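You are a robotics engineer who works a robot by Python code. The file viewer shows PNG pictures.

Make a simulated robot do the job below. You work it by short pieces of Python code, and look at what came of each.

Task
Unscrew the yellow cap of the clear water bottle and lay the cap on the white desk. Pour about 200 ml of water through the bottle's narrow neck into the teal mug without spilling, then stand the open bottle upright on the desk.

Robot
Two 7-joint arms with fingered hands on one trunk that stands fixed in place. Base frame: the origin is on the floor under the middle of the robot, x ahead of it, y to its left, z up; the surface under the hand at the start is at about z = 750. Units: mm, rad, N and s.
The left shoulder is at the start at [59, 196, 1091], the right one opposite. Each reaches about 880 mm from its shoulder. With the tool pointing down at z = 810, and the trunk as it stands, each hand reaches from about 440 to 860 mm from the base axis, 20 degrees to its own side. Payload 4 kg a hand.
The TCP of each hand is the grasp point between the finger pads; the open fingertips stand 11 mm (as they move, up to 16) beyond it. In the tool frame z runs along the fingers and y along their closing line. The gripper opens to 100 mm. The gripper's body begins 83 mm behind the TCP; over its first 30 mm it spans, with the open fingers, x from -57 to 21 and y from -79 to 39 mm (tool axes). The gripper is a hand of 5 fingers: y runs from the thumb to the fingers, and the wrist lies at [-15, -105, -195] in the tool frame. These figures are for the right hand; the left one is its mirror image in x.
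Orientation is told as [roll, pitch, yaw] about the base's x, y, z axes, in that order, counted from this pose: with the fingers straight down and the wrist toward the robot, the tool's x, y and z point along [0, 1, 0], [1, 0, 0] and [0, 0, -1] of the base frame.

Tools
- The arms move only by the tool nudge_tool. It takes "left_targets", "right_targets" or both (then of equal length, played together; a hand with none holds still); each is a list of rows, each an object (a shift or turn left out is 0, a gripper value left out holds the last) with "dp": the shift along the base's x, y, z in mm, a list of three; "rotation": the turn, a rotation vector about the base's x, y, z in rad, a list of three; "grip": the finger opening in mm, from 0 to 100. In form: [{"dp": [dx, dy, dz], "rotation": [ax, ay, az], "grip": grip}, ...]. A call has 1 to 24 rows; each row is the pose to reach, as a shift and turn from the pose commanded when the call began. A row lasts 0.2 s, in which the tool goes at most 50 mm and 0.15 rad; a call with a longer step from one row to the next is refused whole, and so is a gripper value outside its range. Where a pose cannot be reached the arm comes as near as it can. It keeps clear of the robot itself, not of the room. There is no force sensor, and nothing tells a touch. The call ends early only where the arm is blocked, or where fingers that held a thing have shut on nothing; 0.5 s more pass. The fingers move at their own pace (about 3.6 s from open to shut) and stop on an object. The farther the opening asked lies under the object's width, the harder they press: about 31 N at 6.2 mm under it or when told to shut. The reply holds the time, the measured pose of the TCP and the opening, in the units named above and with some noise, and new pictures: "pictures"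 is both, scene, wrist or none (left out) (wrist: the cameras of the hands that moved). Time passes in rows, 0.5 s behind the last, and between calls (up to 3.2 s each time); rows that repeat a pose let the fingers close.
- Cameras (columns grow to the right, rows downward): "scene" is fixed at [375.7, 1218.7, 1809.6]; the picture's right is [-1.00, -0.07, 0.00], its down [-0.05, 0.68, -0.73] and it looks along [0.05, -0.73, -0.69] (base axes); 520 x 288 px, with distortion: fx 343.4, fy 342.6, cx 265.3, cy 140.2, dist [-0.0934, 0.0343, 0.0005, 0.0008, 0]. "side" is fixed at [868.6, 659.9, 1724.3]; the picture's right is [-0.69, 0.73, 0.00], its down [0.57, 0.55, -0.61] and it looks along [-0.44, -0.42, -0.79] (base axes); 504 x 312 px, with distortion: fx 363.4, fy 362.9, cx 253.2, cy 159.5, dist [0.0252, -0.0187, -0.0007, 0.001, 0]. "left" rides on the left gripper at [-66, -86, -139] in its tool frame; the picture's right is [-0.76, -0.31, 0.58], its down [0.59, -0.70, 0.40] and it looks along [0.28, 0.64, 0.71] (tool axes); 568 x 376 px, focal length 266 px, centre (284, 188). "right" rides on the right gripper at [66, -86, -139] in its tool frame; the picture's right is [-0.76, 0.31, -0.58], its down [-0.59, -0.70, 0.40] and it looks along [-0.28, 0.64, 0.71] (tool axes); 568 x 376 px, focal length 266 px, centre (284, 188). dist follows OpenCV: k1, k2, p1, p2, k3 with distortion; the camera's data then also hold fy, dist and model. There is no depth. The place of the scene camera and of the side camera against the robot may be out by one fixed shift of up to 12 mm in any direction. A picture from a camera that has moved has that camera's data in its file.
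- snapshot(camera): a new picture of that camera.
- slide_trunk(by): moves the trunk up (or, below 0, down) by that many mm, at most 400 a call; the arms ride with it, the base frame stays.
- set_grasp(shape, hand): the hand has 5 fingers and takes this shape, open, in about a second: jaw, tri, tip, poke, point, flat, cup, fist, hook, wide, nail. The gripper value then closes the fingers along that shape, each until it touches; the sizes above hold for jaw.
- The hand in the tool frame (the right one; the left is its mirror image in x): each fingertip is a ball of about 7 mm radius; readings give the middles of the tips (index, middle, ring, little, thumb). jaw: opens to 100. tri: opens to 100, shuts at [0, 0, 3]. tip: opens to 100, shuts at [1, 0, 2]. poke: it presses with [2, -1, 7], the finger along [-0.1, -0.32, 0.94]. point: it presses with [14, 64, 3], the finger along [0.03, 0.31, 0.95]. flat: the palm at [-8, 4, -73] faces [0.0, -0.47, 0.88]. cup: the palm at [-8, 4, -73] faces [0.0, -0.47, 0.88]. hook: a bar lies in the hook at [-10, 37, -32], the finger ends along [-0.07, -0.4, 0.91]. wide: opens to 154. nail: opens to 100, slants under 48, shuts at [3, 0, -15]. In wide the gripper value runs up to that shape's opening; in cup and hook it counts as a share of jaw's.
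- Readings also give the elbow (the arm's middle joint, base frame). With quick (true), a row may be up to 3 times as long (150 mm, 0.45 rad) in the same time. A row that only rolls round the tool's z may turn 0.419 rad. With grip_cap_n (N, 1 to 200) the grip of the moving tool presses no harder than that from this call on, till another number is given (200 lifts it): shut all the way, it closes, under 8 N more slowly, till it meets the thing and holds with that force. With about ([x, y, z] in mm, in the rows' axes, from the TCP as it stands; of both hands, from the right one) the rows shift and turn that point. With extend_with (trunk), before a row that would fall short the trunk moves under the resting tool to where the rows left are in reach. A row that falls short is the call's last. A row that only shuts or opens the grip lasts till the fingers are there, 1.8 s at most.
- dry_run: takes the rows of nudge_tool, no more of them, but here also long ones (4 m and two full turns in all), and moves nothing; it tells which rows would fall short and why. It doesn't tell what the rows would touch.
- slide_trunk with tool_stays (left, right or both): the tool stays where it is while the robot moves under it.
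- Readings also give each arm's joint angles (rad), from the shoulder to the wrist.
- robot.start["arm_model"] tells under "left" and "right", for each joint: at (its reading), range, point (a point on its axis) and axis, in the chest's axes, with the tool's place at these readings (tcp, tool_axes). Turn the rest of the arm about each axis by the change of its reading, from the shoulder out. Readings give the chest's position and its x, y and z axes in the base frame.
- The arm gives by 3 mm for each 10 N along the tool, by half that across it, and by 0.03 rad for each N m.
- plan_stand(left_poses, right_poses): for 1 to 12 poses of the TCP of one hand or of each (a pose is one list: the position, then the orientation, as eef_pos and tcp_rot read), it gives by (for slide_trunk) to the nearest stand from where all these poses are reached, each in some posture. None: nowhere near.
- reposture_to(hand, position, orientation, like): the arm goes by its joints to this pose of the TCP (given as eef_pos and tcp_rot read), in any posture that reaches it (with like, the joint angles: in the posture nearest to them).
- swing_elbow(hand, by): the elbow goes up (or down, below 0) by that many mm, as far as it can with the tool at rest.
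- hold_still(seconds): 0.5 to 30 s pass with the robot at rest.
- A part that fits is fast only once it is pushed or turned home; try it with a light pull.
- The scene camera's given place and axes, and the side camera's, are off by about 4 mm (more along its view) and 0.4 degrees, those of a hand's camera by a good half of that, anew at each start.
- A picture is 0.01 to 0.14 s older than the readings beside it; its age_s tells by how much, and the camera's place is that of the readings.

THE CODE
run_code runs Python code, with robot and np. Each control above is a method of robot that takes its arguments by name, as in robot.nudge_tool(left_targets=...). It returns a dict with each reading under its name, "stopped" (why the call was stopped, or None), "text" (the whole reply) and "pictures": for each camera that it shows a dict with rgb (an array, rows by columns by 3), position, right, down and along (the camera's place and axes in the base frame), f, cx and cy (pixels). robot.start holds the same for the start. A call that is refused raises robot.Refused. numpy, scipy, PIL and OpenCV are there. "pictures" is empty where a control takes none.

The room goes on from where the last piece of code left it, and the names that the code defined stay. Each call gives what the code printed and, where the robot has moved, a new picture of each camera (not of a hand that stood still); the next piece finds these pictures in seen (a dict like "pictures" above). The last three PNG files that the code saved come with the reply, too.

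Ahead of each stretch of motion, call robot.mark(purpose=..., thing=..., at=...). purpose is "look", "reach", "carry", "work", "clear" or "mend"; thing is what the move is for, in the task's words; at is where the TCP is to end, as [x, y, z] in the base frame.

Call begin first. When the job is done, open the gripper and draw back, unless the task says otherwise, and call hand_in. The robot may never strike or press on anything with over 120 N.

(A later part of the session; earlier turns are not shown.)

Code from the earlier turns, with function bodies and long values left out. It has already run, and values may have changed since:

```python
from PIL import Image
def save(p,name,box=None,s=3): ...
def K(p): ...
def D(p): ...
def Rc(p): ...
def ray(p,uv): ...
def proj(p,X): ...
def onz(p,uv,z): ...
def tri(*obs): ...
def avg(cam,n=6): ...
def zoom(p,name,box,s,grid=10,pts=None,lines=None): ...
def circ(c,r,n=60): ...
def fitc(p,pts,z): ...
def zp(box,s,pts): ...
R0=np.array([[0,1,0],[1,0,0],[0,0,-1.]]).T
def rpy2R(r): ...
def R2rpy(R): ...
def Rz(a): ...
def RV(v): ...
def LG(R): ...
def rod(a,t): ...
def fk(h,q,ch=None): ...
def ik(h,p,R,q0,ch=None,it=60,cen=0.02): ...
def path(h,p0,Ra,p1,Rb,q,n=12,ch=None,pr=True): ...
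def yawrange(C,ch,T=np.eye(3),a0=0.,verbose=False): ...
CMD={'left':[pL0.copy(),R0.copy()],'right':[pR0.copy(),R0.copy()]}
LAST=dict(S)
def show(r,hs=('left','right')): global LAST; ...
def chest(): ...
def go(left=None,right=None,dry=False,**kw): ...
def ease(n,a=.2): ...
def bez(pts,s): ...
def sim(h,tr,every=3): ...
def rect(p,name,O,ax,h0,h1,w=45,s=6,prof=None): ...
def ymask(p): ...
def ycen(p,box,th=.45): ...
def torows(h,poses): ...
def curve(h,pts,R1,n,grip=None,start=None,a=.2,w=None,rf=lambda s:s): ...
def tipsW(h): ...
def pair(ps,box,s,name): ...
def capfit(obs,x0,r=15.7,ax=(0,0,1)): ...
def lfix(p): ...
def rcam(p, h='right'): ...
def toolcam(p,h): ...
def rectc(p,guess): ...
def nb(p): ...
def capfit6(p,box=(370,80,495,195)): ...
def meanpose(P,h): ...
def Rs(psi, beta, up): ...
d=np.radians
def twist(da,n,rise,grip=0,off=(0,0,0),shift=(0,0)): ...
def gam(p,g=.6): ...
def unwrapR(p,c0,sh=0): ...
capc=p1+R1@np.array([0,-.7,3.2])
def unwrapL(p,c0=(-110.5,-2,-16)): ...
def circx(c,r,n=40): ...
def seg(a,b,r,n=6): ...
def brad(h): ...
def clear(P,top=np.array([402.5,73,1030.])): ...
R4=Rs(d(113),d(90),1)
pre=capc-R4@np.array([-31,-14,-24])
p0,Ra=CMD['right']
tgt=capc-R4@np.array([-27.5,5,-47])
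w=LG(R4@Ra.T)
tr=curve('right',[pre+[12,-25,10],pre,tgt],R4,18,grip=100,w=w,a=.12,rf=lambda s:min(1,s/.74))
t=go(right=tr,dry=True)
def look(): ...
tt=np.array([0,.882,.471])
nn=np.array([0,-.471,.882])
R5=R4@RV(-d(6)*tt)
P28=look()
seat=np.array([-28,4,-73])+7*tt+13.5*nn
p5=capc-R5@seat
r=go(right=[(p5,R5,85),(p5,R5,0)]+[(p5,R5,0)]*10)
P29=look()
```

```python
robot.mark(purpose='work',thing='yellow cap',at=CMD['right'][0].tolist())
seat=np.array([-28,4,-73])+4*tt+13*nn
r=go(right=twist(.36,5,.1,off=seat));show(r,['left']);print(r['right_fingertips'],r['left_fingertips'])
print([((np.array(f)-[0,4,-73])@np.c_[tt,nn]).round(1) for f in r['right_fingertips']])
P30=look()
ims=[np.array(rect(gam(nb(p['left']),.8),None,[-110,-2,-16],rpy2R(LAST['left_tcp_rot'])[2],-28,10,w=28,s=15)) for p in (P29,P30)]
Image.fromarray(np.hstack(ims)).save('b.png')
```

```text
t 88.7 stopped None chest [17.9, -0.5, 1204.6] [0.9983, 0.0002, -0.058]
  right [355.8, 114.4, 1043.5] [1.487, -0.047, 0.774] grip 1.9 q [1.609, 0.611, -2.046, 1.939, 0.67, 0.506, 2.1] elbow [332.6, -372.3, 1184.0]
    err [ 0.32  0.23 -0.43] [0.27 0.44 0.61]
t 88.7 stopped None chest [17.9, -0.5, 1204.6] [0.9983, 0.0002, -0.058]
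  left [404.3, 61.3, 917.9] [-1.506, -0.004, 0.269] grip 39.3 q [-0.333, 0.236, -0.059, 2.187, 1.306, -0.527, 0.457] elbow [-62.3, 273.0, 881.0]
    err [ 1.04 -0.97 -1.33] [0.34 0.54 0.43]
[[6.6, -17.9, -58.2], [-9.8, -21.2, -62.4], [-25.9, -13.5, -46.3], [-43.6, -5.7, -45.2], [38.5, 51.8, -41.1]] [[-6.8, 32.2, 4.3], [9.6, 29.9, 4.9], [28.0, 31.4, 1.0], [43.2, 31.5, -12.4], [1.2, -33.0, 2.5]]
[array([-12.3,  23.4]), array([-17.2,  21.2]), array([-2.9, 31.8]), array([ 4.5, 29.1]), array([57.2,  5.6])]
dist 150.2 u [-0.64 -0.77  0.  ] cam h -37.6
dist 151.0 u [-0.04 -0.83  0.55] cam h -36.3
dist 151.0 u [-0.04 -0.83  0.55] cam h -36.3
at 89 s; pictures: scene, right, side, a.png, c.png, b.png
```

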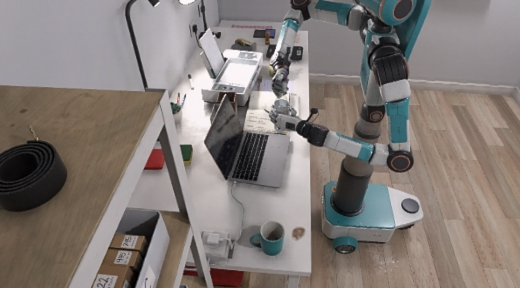

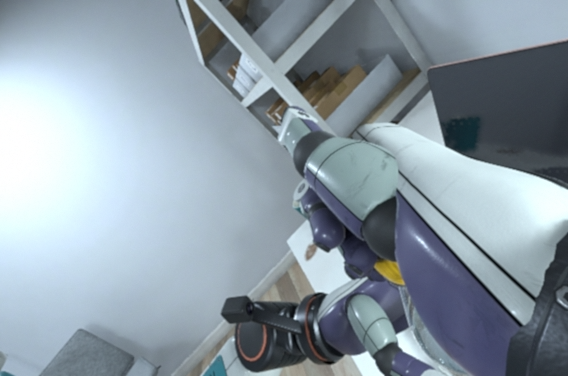

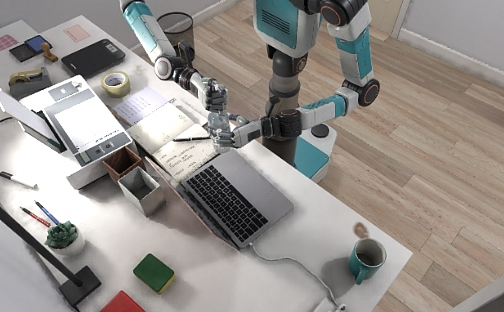

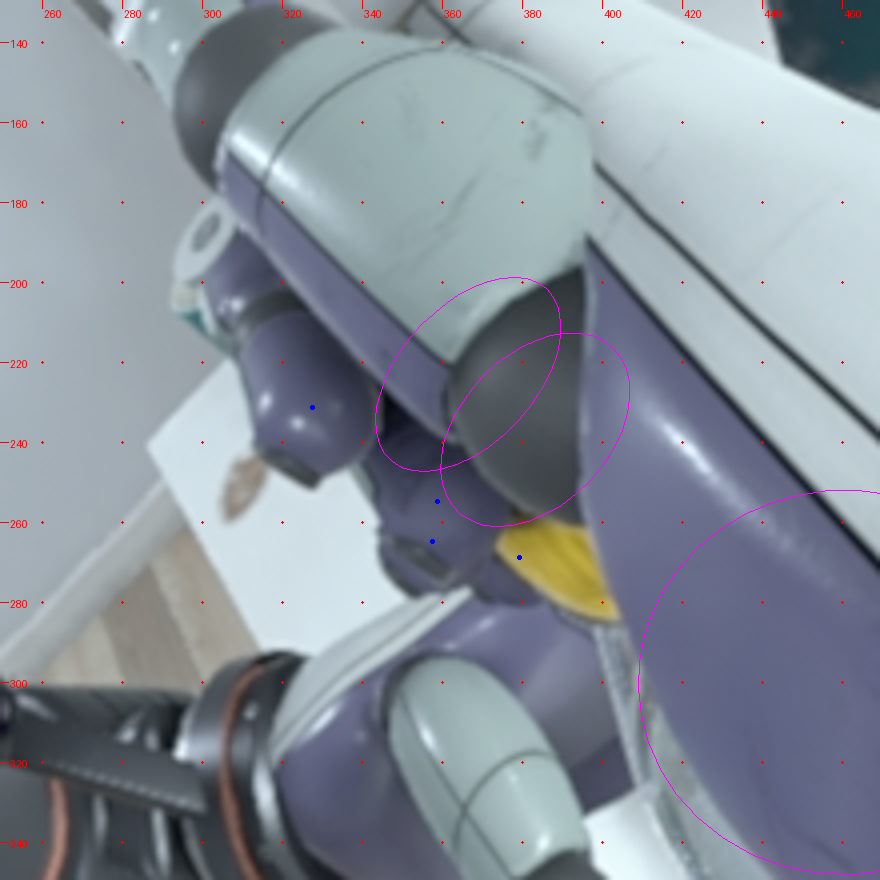

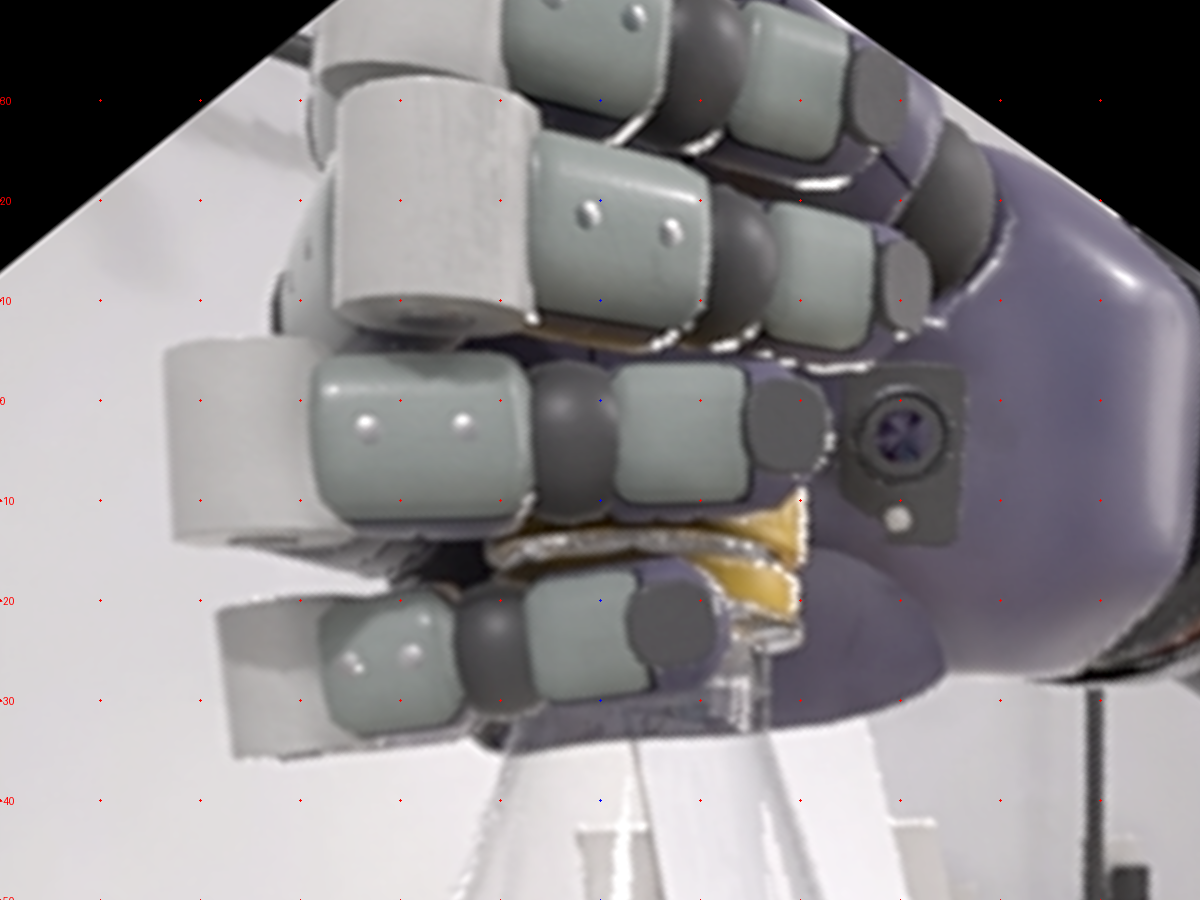

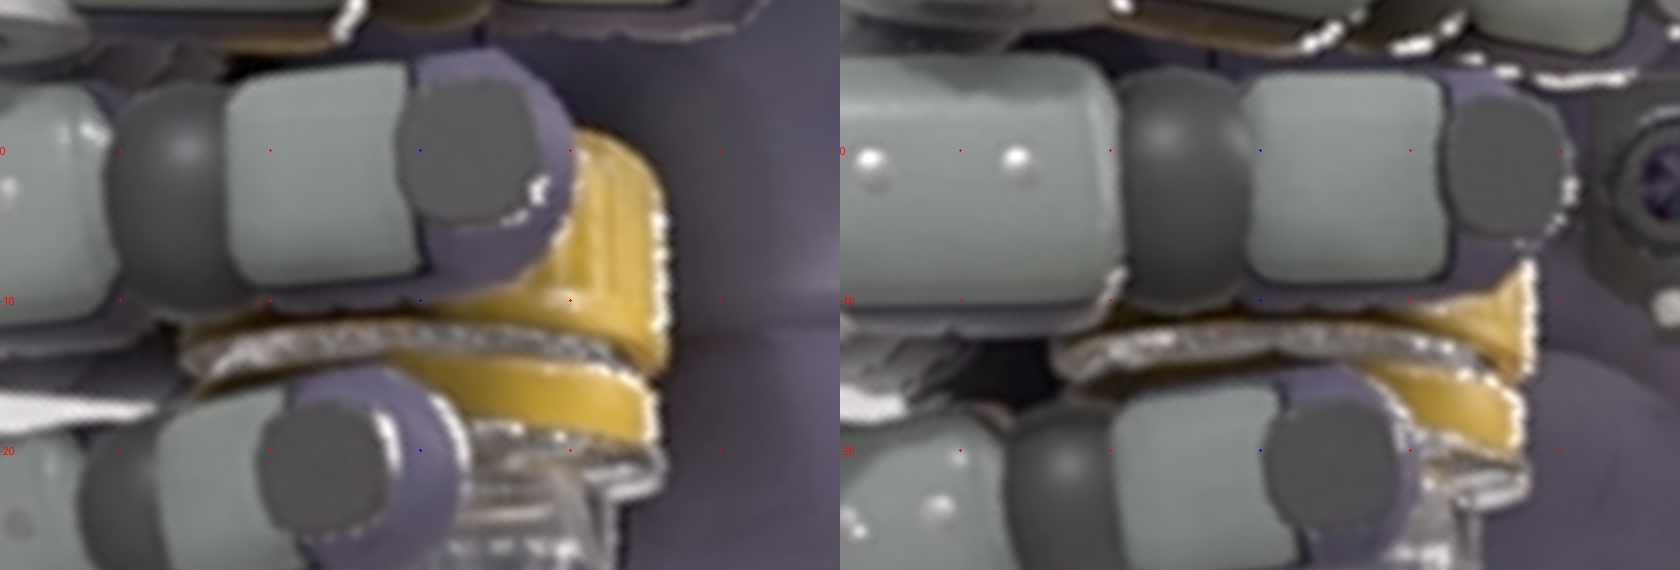

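```python
seat=np.array([-28,4,-73])+3*tt+13*nn
tr=twist(.9,10,.5,off=seat)
t=go(right=tr,dry=True)
if t.startswith('every'):
    r=go(right=tr);show(r,['left']);print(r['right_fingertips'],r['left_fingertips'])
    print([((np.array(f)-[0,4,-73])@np.c_[tt,nn]).round(1) for f in r['right_fingertips']])
    P31=look()
    ims=[np.array(rect(gam(nb(p['left']),.8),None,[-110,-2,-16],rpy2R(LAST['left_tcp_rot'])[2],-28,10,w=28,s=15)) for p in (P29,P31)]
    Image.fromarray(np.hstack(ims)).save('b.png')
```

```text
every row is in reach
t 91.0 stopped None chest [18.1, -0.5, 1204.6] [0.9983, 0.0002, -0.0582]
  right [338.6, 61.6, 1046.1] [1.483, -0.048, 1.667] grip 1.2 q [1.695, 0.202, -2.192, 1.325, 0.213, 1.536, 2.482] elbow [379.1, -244.3, 1208.7]
    err [ 0.79 -1.18  1.67] [-0.1   0.26  0.2 ]
t 91.0 stopped None chest [18.1, -0.5, 1204.6] [0.9983, 0.0002, -0.0582]
  left [404.6, 62.6, 917.9] [-1.51, 0.002, 0.269] grip 39.2 q [-0.333, 0.236, -0.058, 2.185, 1.307, -0.527, 0.463] elbow [-62.3, 273.0, 881.0]
    err [ 1.34  0.33 -1.33] [0.03 0.81 0.43]
[[6.6, -17.9, -58.2], [-9.8, -21.2, -62.4], [-25.8, -15.3, -48.0], [-43.2, -7.6, -48.0], [38.5, 51.8, -41.1]] [[-6.8, 32.2, 4.3], [9.6, 29.9, 4.9], [28.1, 29.2, 0.3], [43.3, 30.1, -11.5], [-0.9, -33.5, 3.6]]
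[array([-12.3,  23.4]), array([-17.2,  21.2]), array([-5.2, 31.1]), array([ 1.5, 27.5]), array([57.2,  5.6])]
dist 150.8 u [-0.65 -0.76  0.  ] cam h -37.6
dist 151.0 u [-0.03 -0.83  0.56] cam h -36.3
dist 151.0 u [-0.03 -0.83  0.56] cam h -36.3
at 91 s; pictures: scene, right, side, a.png, c.png, b.png
```

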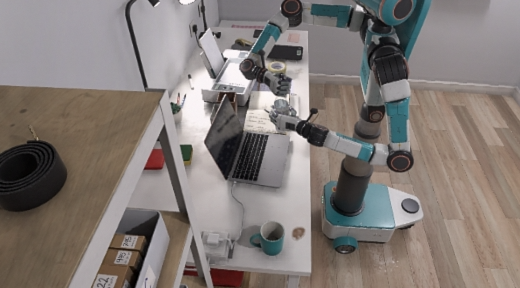

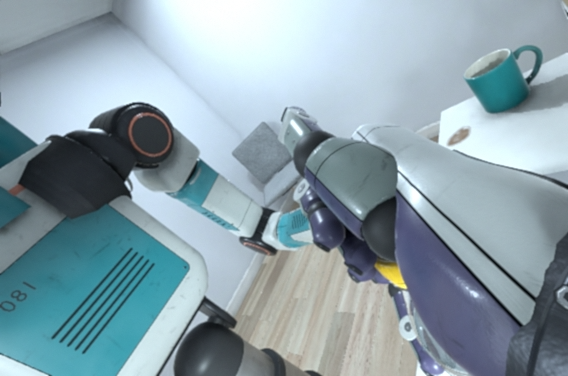

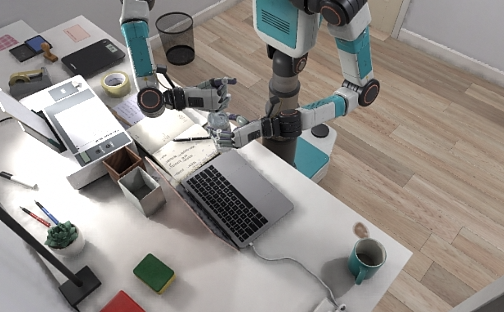

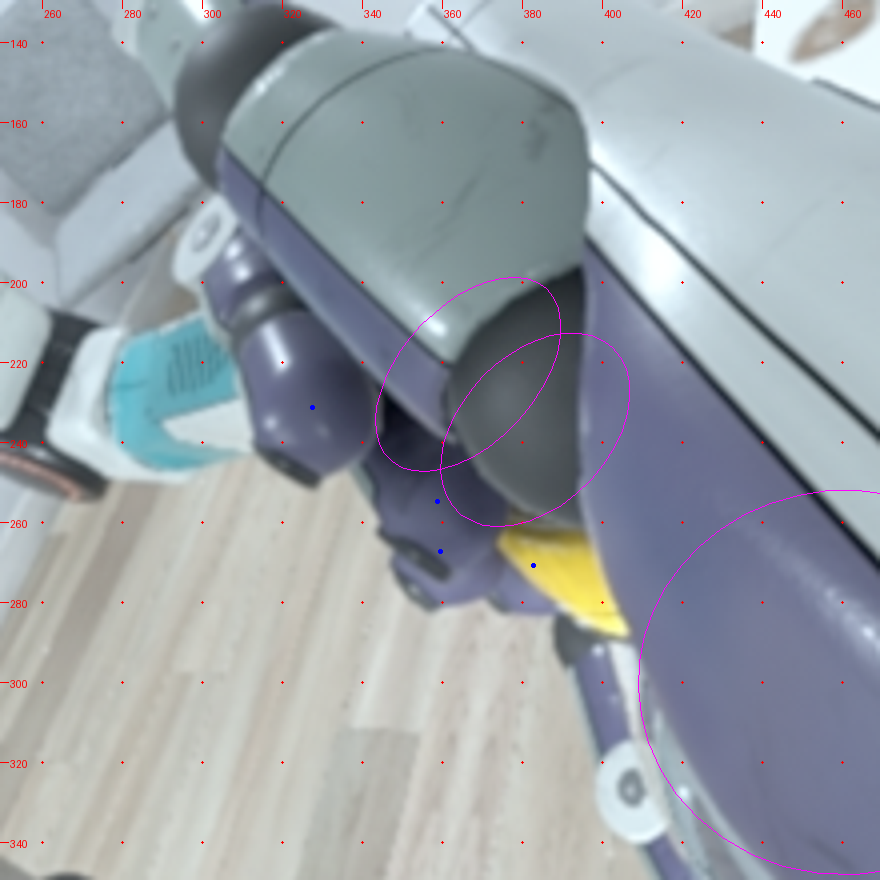

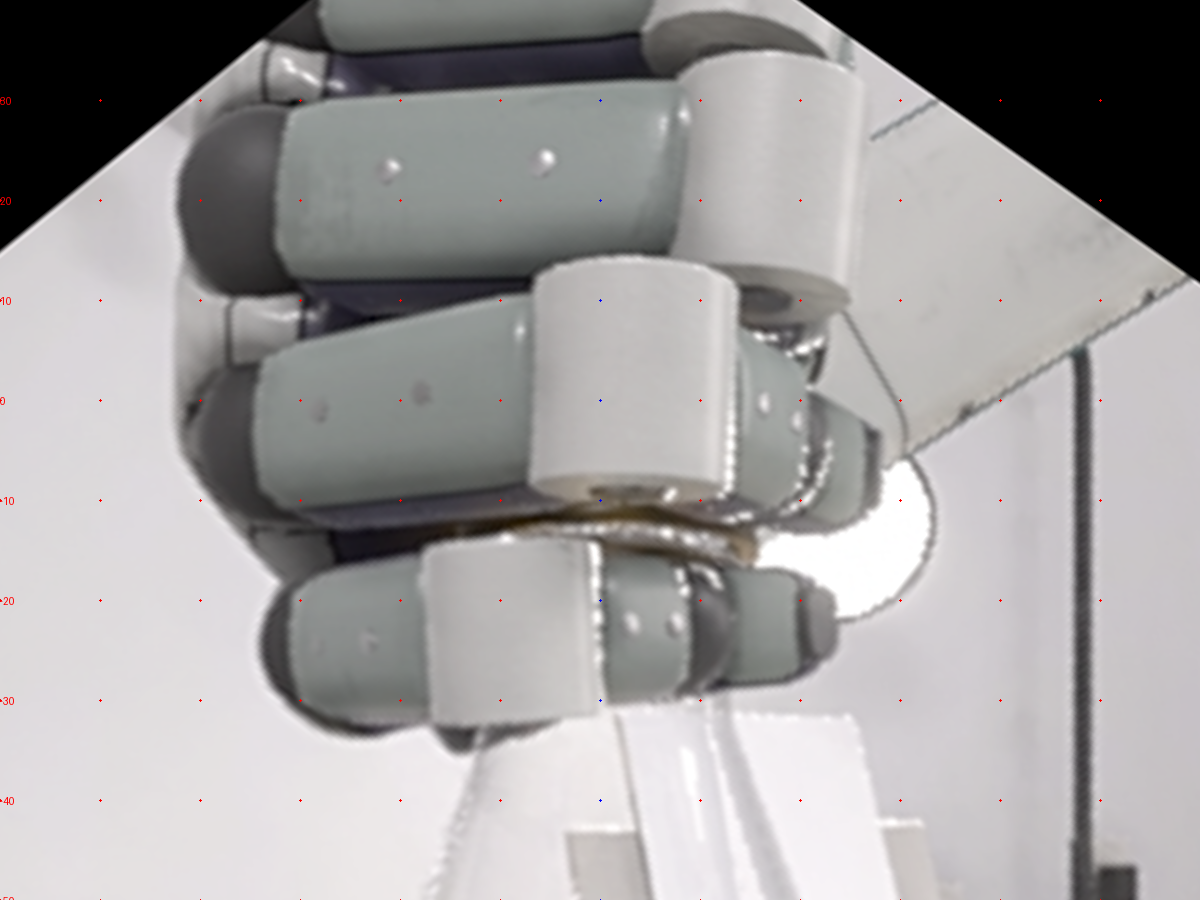

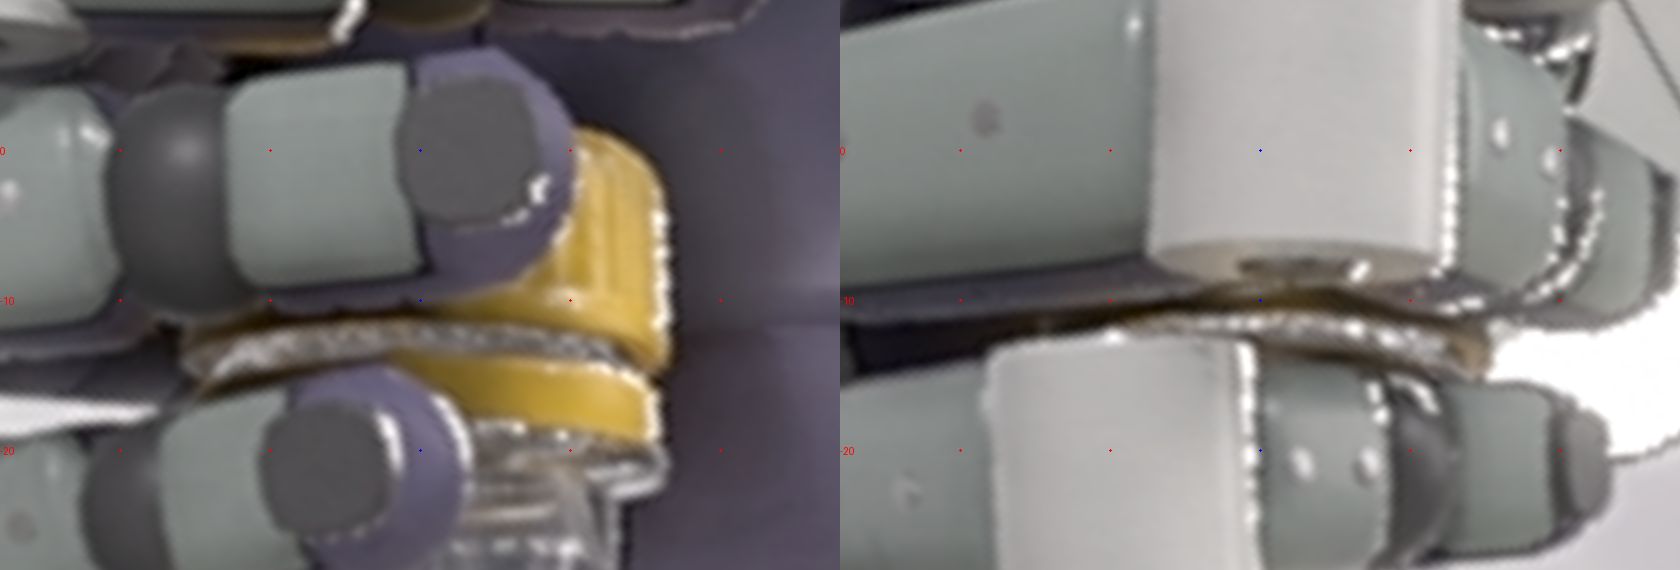

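```python
p0,Ra=CMD['right']
A0=-4.55
top=capc+[0,0,42]
w=LG(Rz(A0)@R0@Ra.T)
TR=curve('right',[p0-Ra@(nn*45)+[0,0,8],top+[12,5,10],top],Rz(A0)@R0,18,grip=100,w=w,a=.12,rf=lambda s:max(0,(s-.25)/.75))
print([round(clear(P)) for P in TR],max(np.linalg.norm(LG(a[1]@b[1].T)) for a,b in zip(TR,TR[1:])))
t=go(right=TR,dry=True)
robot.mark(purpose='reach',thing='yellow cap',at=(capc+[0,0,3]).tolist())
if t.startswith('every'):
    r=go(right=[(p0,Ra,55),(p0,Ra,100)]+TR[:9]);show(r,['left']);print(r['right_fingertips'])
    P32={c:avg(c,8) for c in ['left','right']}
    Image.fromarray(np.vstack([unwrapL(P['left']) for P in (P28,P32)])).save('a.png')
    ims=[np.array(rect(gam(nb(p['left']),.8),None,[-110,-2,-16],rpy2R(LAST['left_tcp_rot'])[2],-28,10,w=28,s=15)) for p in (P28,P32)]
    Image.fromarray(np.hstack(ims)).save('b.png')
```

```text
[-8, -5, -1, 3, 8, 16, 19, 20, 23, 28, 33, 36, 40, 44, 47, 47, 44, 43] 0.12437131623661885
every row is in reach
t 94.9 stopped None chest [18.1, -0.2, 1204.2] [0.9983, 0.0002, -0.0583]
  right [373.3, 76.7, 1056.5] [0.987, -0.037, 1.697] grip 40.0 q [1.847, 0.22, -2.087, 1.353, -0.051, 1.358, 2.391] elbow [372.9, -246.4, 1262.6]
    err [ 1.48 -0.57 -0.07] [-0.49  0.05  0.16]
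t 94.9 stopped None chest [18.1, -0.2, 1204.2] [0.9983, 0.0002, -0.0583]
  left [403.9, 62.8, 918.5] [-1.516, 0.002, 0.268] grip 38.9 q [-0.332, 0.239, -0.058, 2.183, 1.325, -0.527, 0.454] elbow [-59.9, 275.0, 880.8]
    err [ 0.64  0.53 -0.73] [-0.3   0.72  0.37]
[[7.6, 40.1, -10.5], [-11.0, 43.8, -3.6], [-28.9, 38.8, -7.2], [-48.6, 29.2, -23.6], [49.7, 48.0, -38.6]]
[-110.02    0.2   -17.45]
[-110.14   -3.04  -15.28]
dist 150.8 u [-0.03 -0.83  0.56] cam h -37.0
dist 150.8 u [-0.03 -0.83  0.56] cam h -37.0
at 95 s; pictures: scene, right, side, a.png, b.png
```

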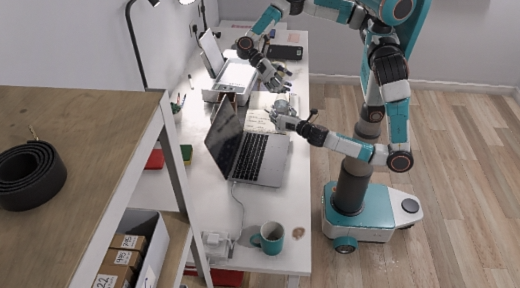

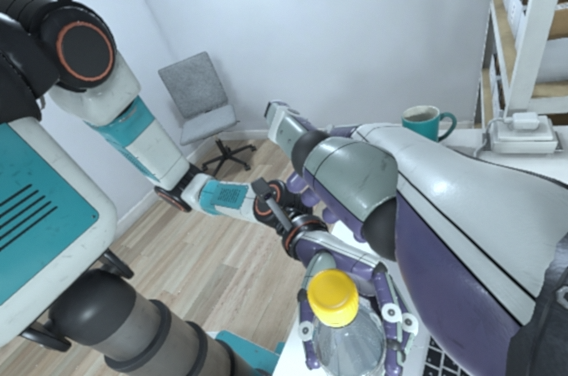

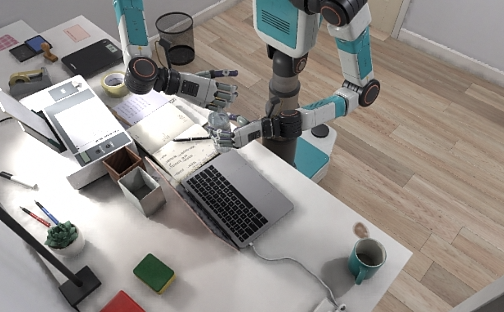

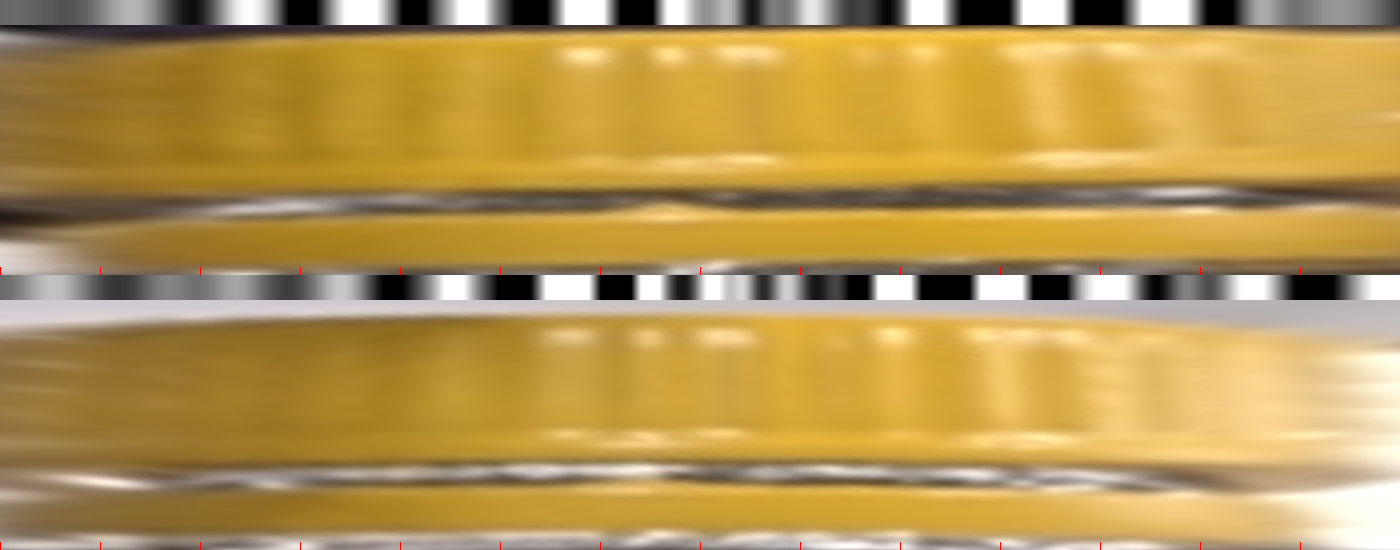

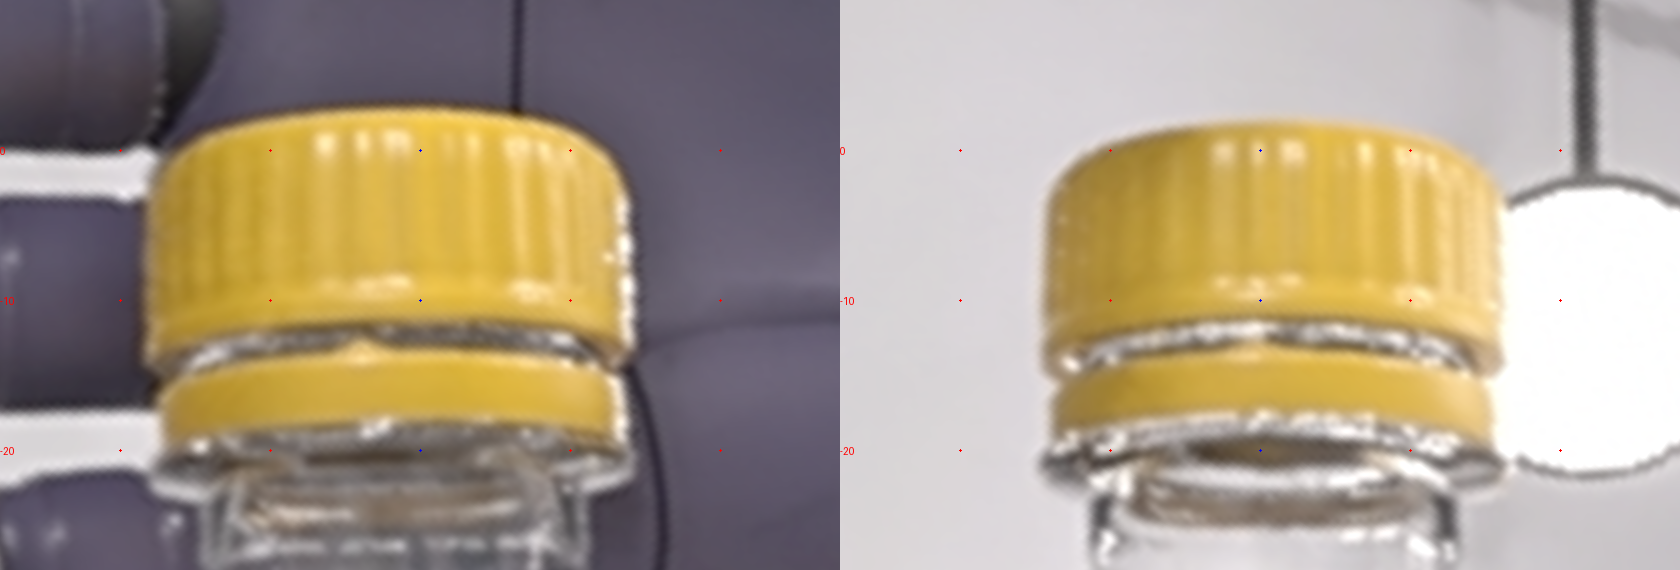

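```python
qL,qR=meanpose(P32,'left'),meanpose(P32,'right')
x,e=capfit([(qL,(370,80,495,195)),(qR,(300,262,366,334))],np.array([405,68,1031.]));print(x,e)
zoom(qR,'a.png',(270,250,440,376),7,lines=[proj(qR,circ(x[:3]+[0,0,-84],30.3))])
rect(qL,'b.png',x[:3],[0,0,1],-240,15,w=50,s=4)
capc=x[:3]+[0,0,-7.5]
R6=Rs(d(133),d(70),1);p6=capc-R6@np.array([1.8,0,2.5]);fw=np.array([np.cos(d(133)),np.sin(d(133)),0])
tr=curve('right',[p6-10*fw+[0,0,45],p6-32*fw+[0,0,14]],R6,9,grip=100)
print([round(clear(P)) for P in tr]);sim('right',tr+[(p6,R6)],3);go(right=tr+[(p6,R6)],dry=True);
```

```text
[ 405.77   66.14 1030.57   -0.04] 1.021748598751422
dist 159.3 u [-0.65 -0.76  0.  ] cam h -38.4
[21, 19, 17, 17, 21, 29, 34, 40, 43]
0 [ 374.   76. 1057.] [ 1.83  0.25 -2.07  1.37 -0.05  1.33  2.4 ] 0.0 [ 373. -254. 1258.] [ 555.  -18. 1146.]
3 [ 401.   62. 1059.] [ 1.82  0.45 -2.08  1.52  0.03  1.07  2.51] 0.0 [ 356. -321. 1249.] [ 543.  -93. 1129.]
6 [ 424.   46. 1045.] [ 1.79  0.65 -2.1   1.72  0.13  0.72  2.55] 0.0 [ 326. -383. 1234.] [ 503. -154. 1101.]
9 [ 408.   64. 1022.] [ 1.72  0.69 -2.08  1.86  0.22  0.48  2.47] 0.0 [ 319. -395. 1215.] [ 459. -146. 1075.]
every row is in reach
at 95 s; pictures: scene, side, a.png, b.png
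```

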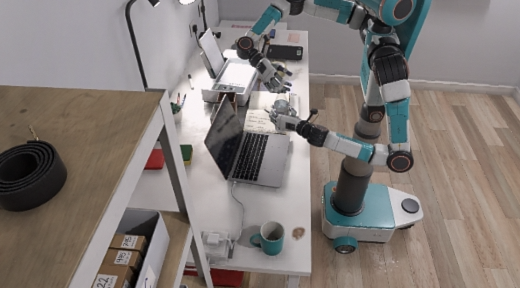

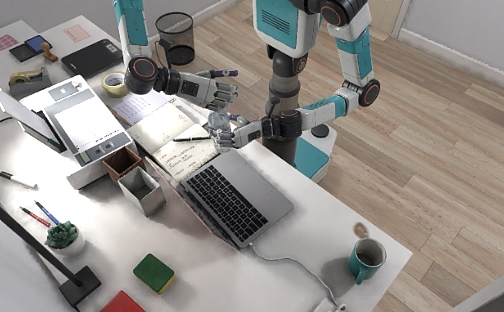

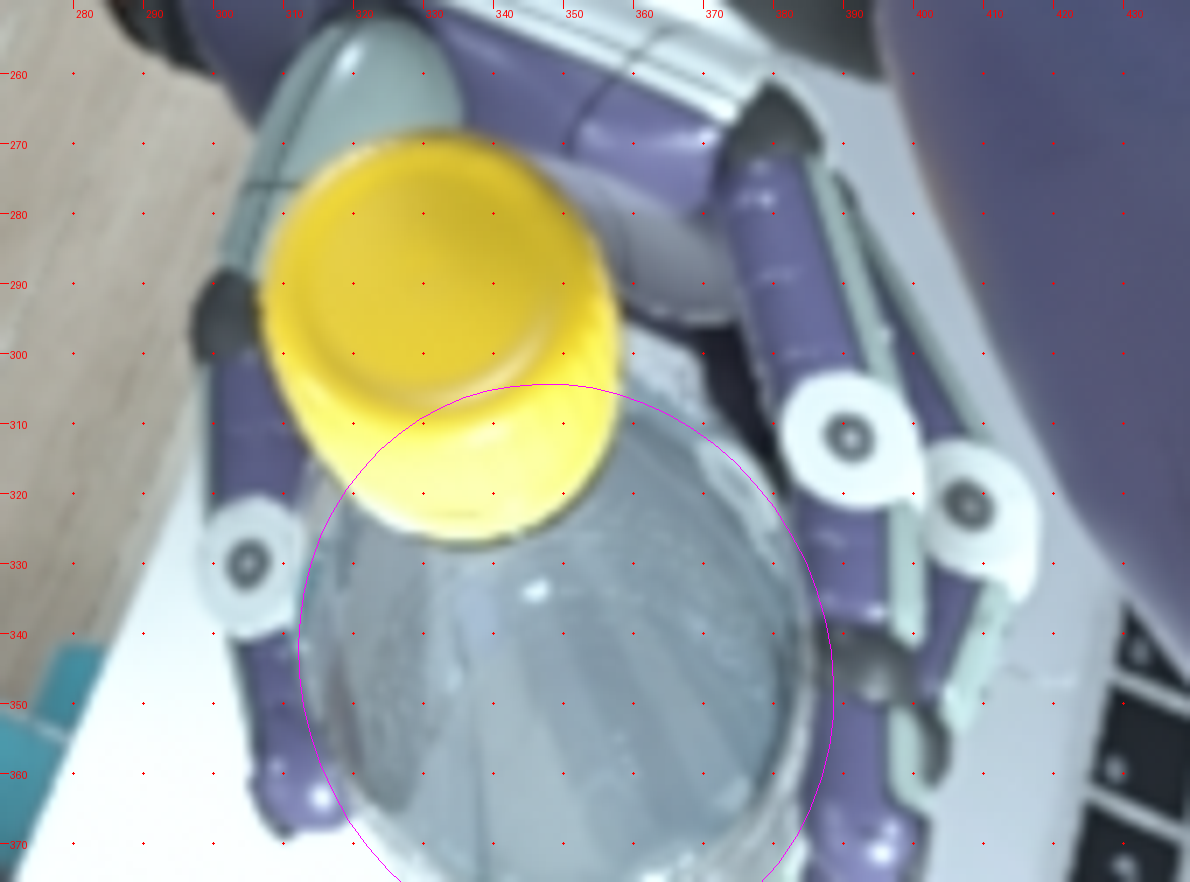

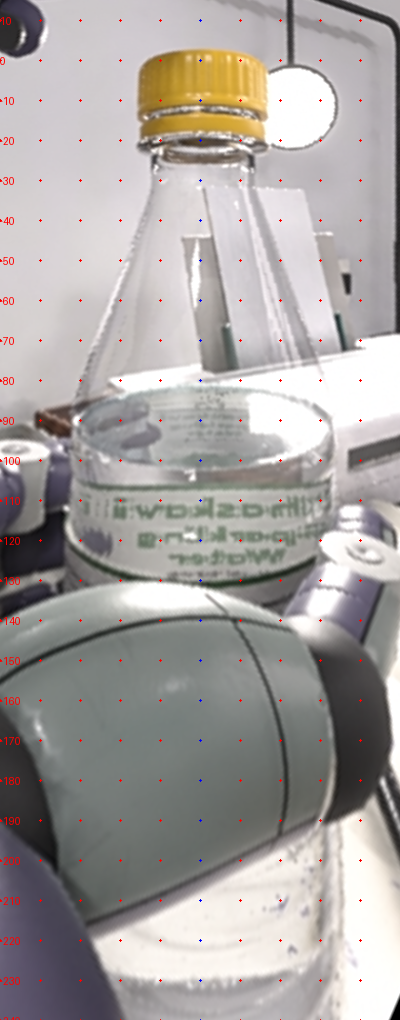

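```python
robot.mark(purpose='mend',thing='yellow cap',at=p6.tolist())
r=go(right=tr)
r=robot.set_grasp(shape='jaw',hand='right');show(r,['right'])
r=go(right=curve('right',[p6-14*fw+[0,0,3],p6],R6,9,grip=45));show(r,['left']);print(r['right_fingertips'],r['left_fingertips'])
def look():
    P={c:avg(c,8) for c in ['left','right']};up=rpy2R(LAST['right_tcp_rot'])[2]
    q=meanpose(P,'right');t=np.array(LAST['right_eef_pos'])+rpy2R(LAST['right_tcp_rot'])@[1.8,0,2.5]
    zoom(gam(q,.75),'a.png',(215,180,355,305),7,pts=proj(q,tipsW('right')),lines=[proj(q,circ(t+[0,0,dz],rr)) for dz,rr in ((7.5,13.3),(-12,15.3))])
    rect(gam(meanpose(P,'left'),.8),'c.png',[405.8,66.1,1030.5],[0,0,1],-50,15,w=50,s=12)
    return P
P33=look()
x,e=capfit([(meanpose(P33,'left'),(370,80,495,195)),(meanpose(P33,'right'),(235,200,320,285))],np.array([405,68,1031.]));print(x,e,rpy2R(LAST['right_tcp_rot']).T@(x[:3]-[0,0,7.5]-LAST['right_eef_pos']));print(tipsW('right'))
```

```text
t 97.2 stopped None chest [19.1, -0.6, 1204.0] [0.9983, 0.0, -0.0578]
  right [430.9, 39.8, 1037.8] [1.22, 0.004, 0.756] grip 40.0 q [1.789, 0.702, -2.128, 1.789, 0.223, 0.592, 2.505] elbow [315.4, -399.7, 1233.0]
    err [ 1.28 -0.76  1.56] [-0.23  0.1   0.32]
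t 98.1 stopped None chest [19.0, -0.7, 1204.0] [0.9983, -0.0002, -0.0576]
  right [430.7, 39.9, 1038.1] [1.219, 0.004, 0.757] grip 100.0 q [1.789, 0.702, -2.128, 1.787, 0.223, 0.593, 2.505] elbow [315.4, -399.7, 1233.0]
    err [ 1.08 -0.66  1.86] [-0.27  0.06  0.37]
t 100.3 stopped None chest [18.8, -0.6, 1204.0] [0.9983, 0.0001, -0.0576]
  right [409.5, 65.5, 1022.3] [1.219, 0.005, 0.757] grip 47.4 q [1.738, 0.681, -2.1, 1.854, 0.236, 0.492, 2.463] elbow [320.3, -394.0, 1220.4]
    err [1.71 1.53 0.06] [-0.31  0.1   0.37]
t 100.3 stopped None chest [18.8, -0.6, 1204.0] [0.9983, 0.0001, -0.0576]
  left [403.7, 62.7, 918.6] [-1.516, 0.002, 0.268] grip 39.4 q [-0.333, 0.239, -0.059, 2.18, 1.33, -0.524, 0.447] elbow [-62.4, 275.4, 883.9]
    err [ 0.44  0.43 -0.63] [-0.3   0.72  0.37]
[[6.3, 31.0, 3.6], [-11.3, 29.0, 3.4], [-27.5, 29.3, 0.2], [-43.0, 32.2, -13.1], [0.3, -29.8, 2.6]] [[-6.8, 32.2, 4.3], [11.1, 28.7, 3.2], [26.6, 29.7, -1.1], [43.3, 29.9, -11.9], [-1.4, -32.9, 2.1]]
dist 159.5 u [-0.65 -0.76  0.  ] cam h -38.2
[ 406.83   66.5  1031.12   -0.03] 0.725748893543962 [ 2.12 -1.26  1.95]
[[ 428.24   90.84 1026.82]
 [ 431.02   84.86 1010.38]
 [ 437.08   78.78  996.27]
 [ 451.4    67.78  986.29]
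 [ 386.09   46.88 1021.83]]
at 100 s; pictures: scene, right, side, a.png, c.png
```

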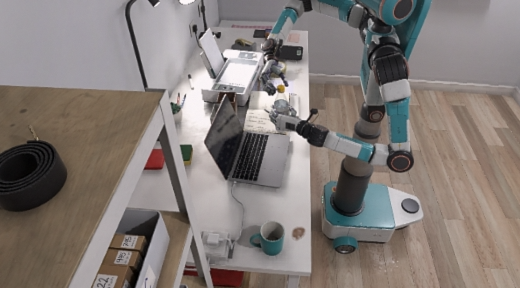

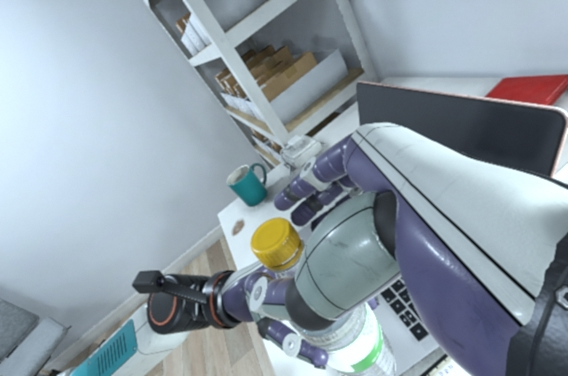

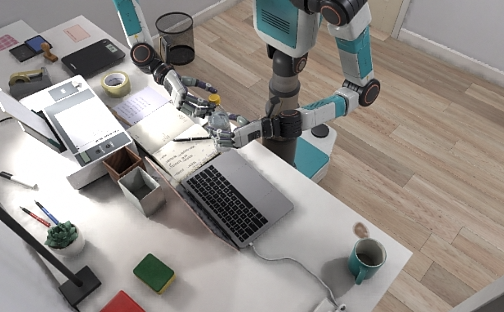

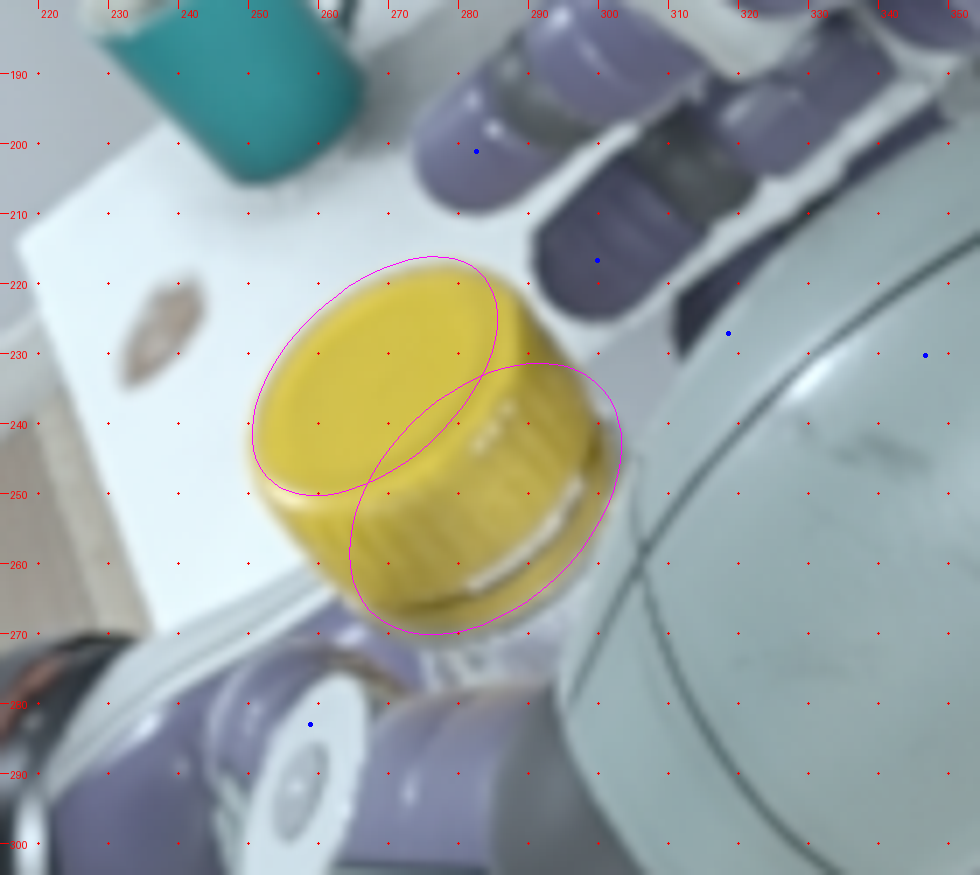

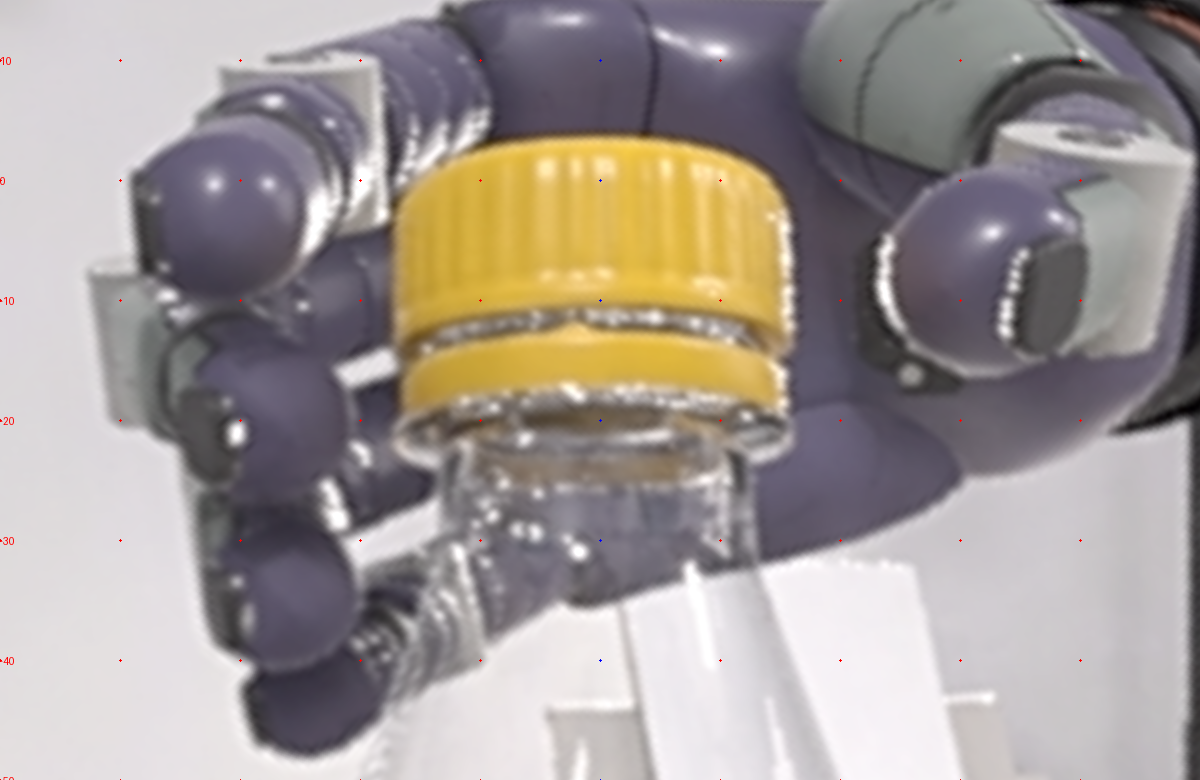

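```python
p0,Ra=CMD['right'];p1=p0-.8*Ra[:,1]
r=go(right=[(p1,Ra,42)]+[(p1,Ra,0)]*8);show(r,['left']);print(r['right_fingertips'],r['left_fingertips'])
P34=look()
```

```text
t 103.7 stopped None chest [18.8, -0.7, 1204.0] [0.9983, 0.0002, -0.0576]
  right [409.5, 61.8, 1022.6] [1.219, 0.007, 0.755] grip 13.0 q [1.74, 0.684, -2.103, 1.857, 0.234, 0.489, 2.464] elbow [320.4, -395.0, 1220.2]
    err [ 2.29 -1.62  0.36] [-0.39  0.19  0.26]
t 103.7 stopped None chest [18.8, -0.7, 1204.0] [0.9983, 0.0002, -0.0576]
  left [403.9, 62.6, 918.9] [-1.517, -0.005, 0.272] grip 39.4 q [-0.335, 0.239, -0.059, 2.182, 1.333, -0.518, 0.44] elbow [-62.4, 275.4, 883.9]
    err [ 0.64  0.33 -0.33] [-0.25  0.32  0.6 ]
[[7.6, 18.1, 4.3], [-10.4, 12.4, 4.0], [-27.2, 8.9, -0.9], [-42.4, 11.3, -10.6], [1.0, -20.0, 1.6]] [[-6.8, 32.2, 4.3], [10.3, 30.2, 4.4], [27.1, 29.8, 0.7], [43.3, 30.1, -11.7], [1.2, -33.2, 2.4]]
dist 159.6 u [-0.65 -0.76  0.  ] cam h -38.7
at 104 s; pictures: scene, right, side, a.png, c.png
```

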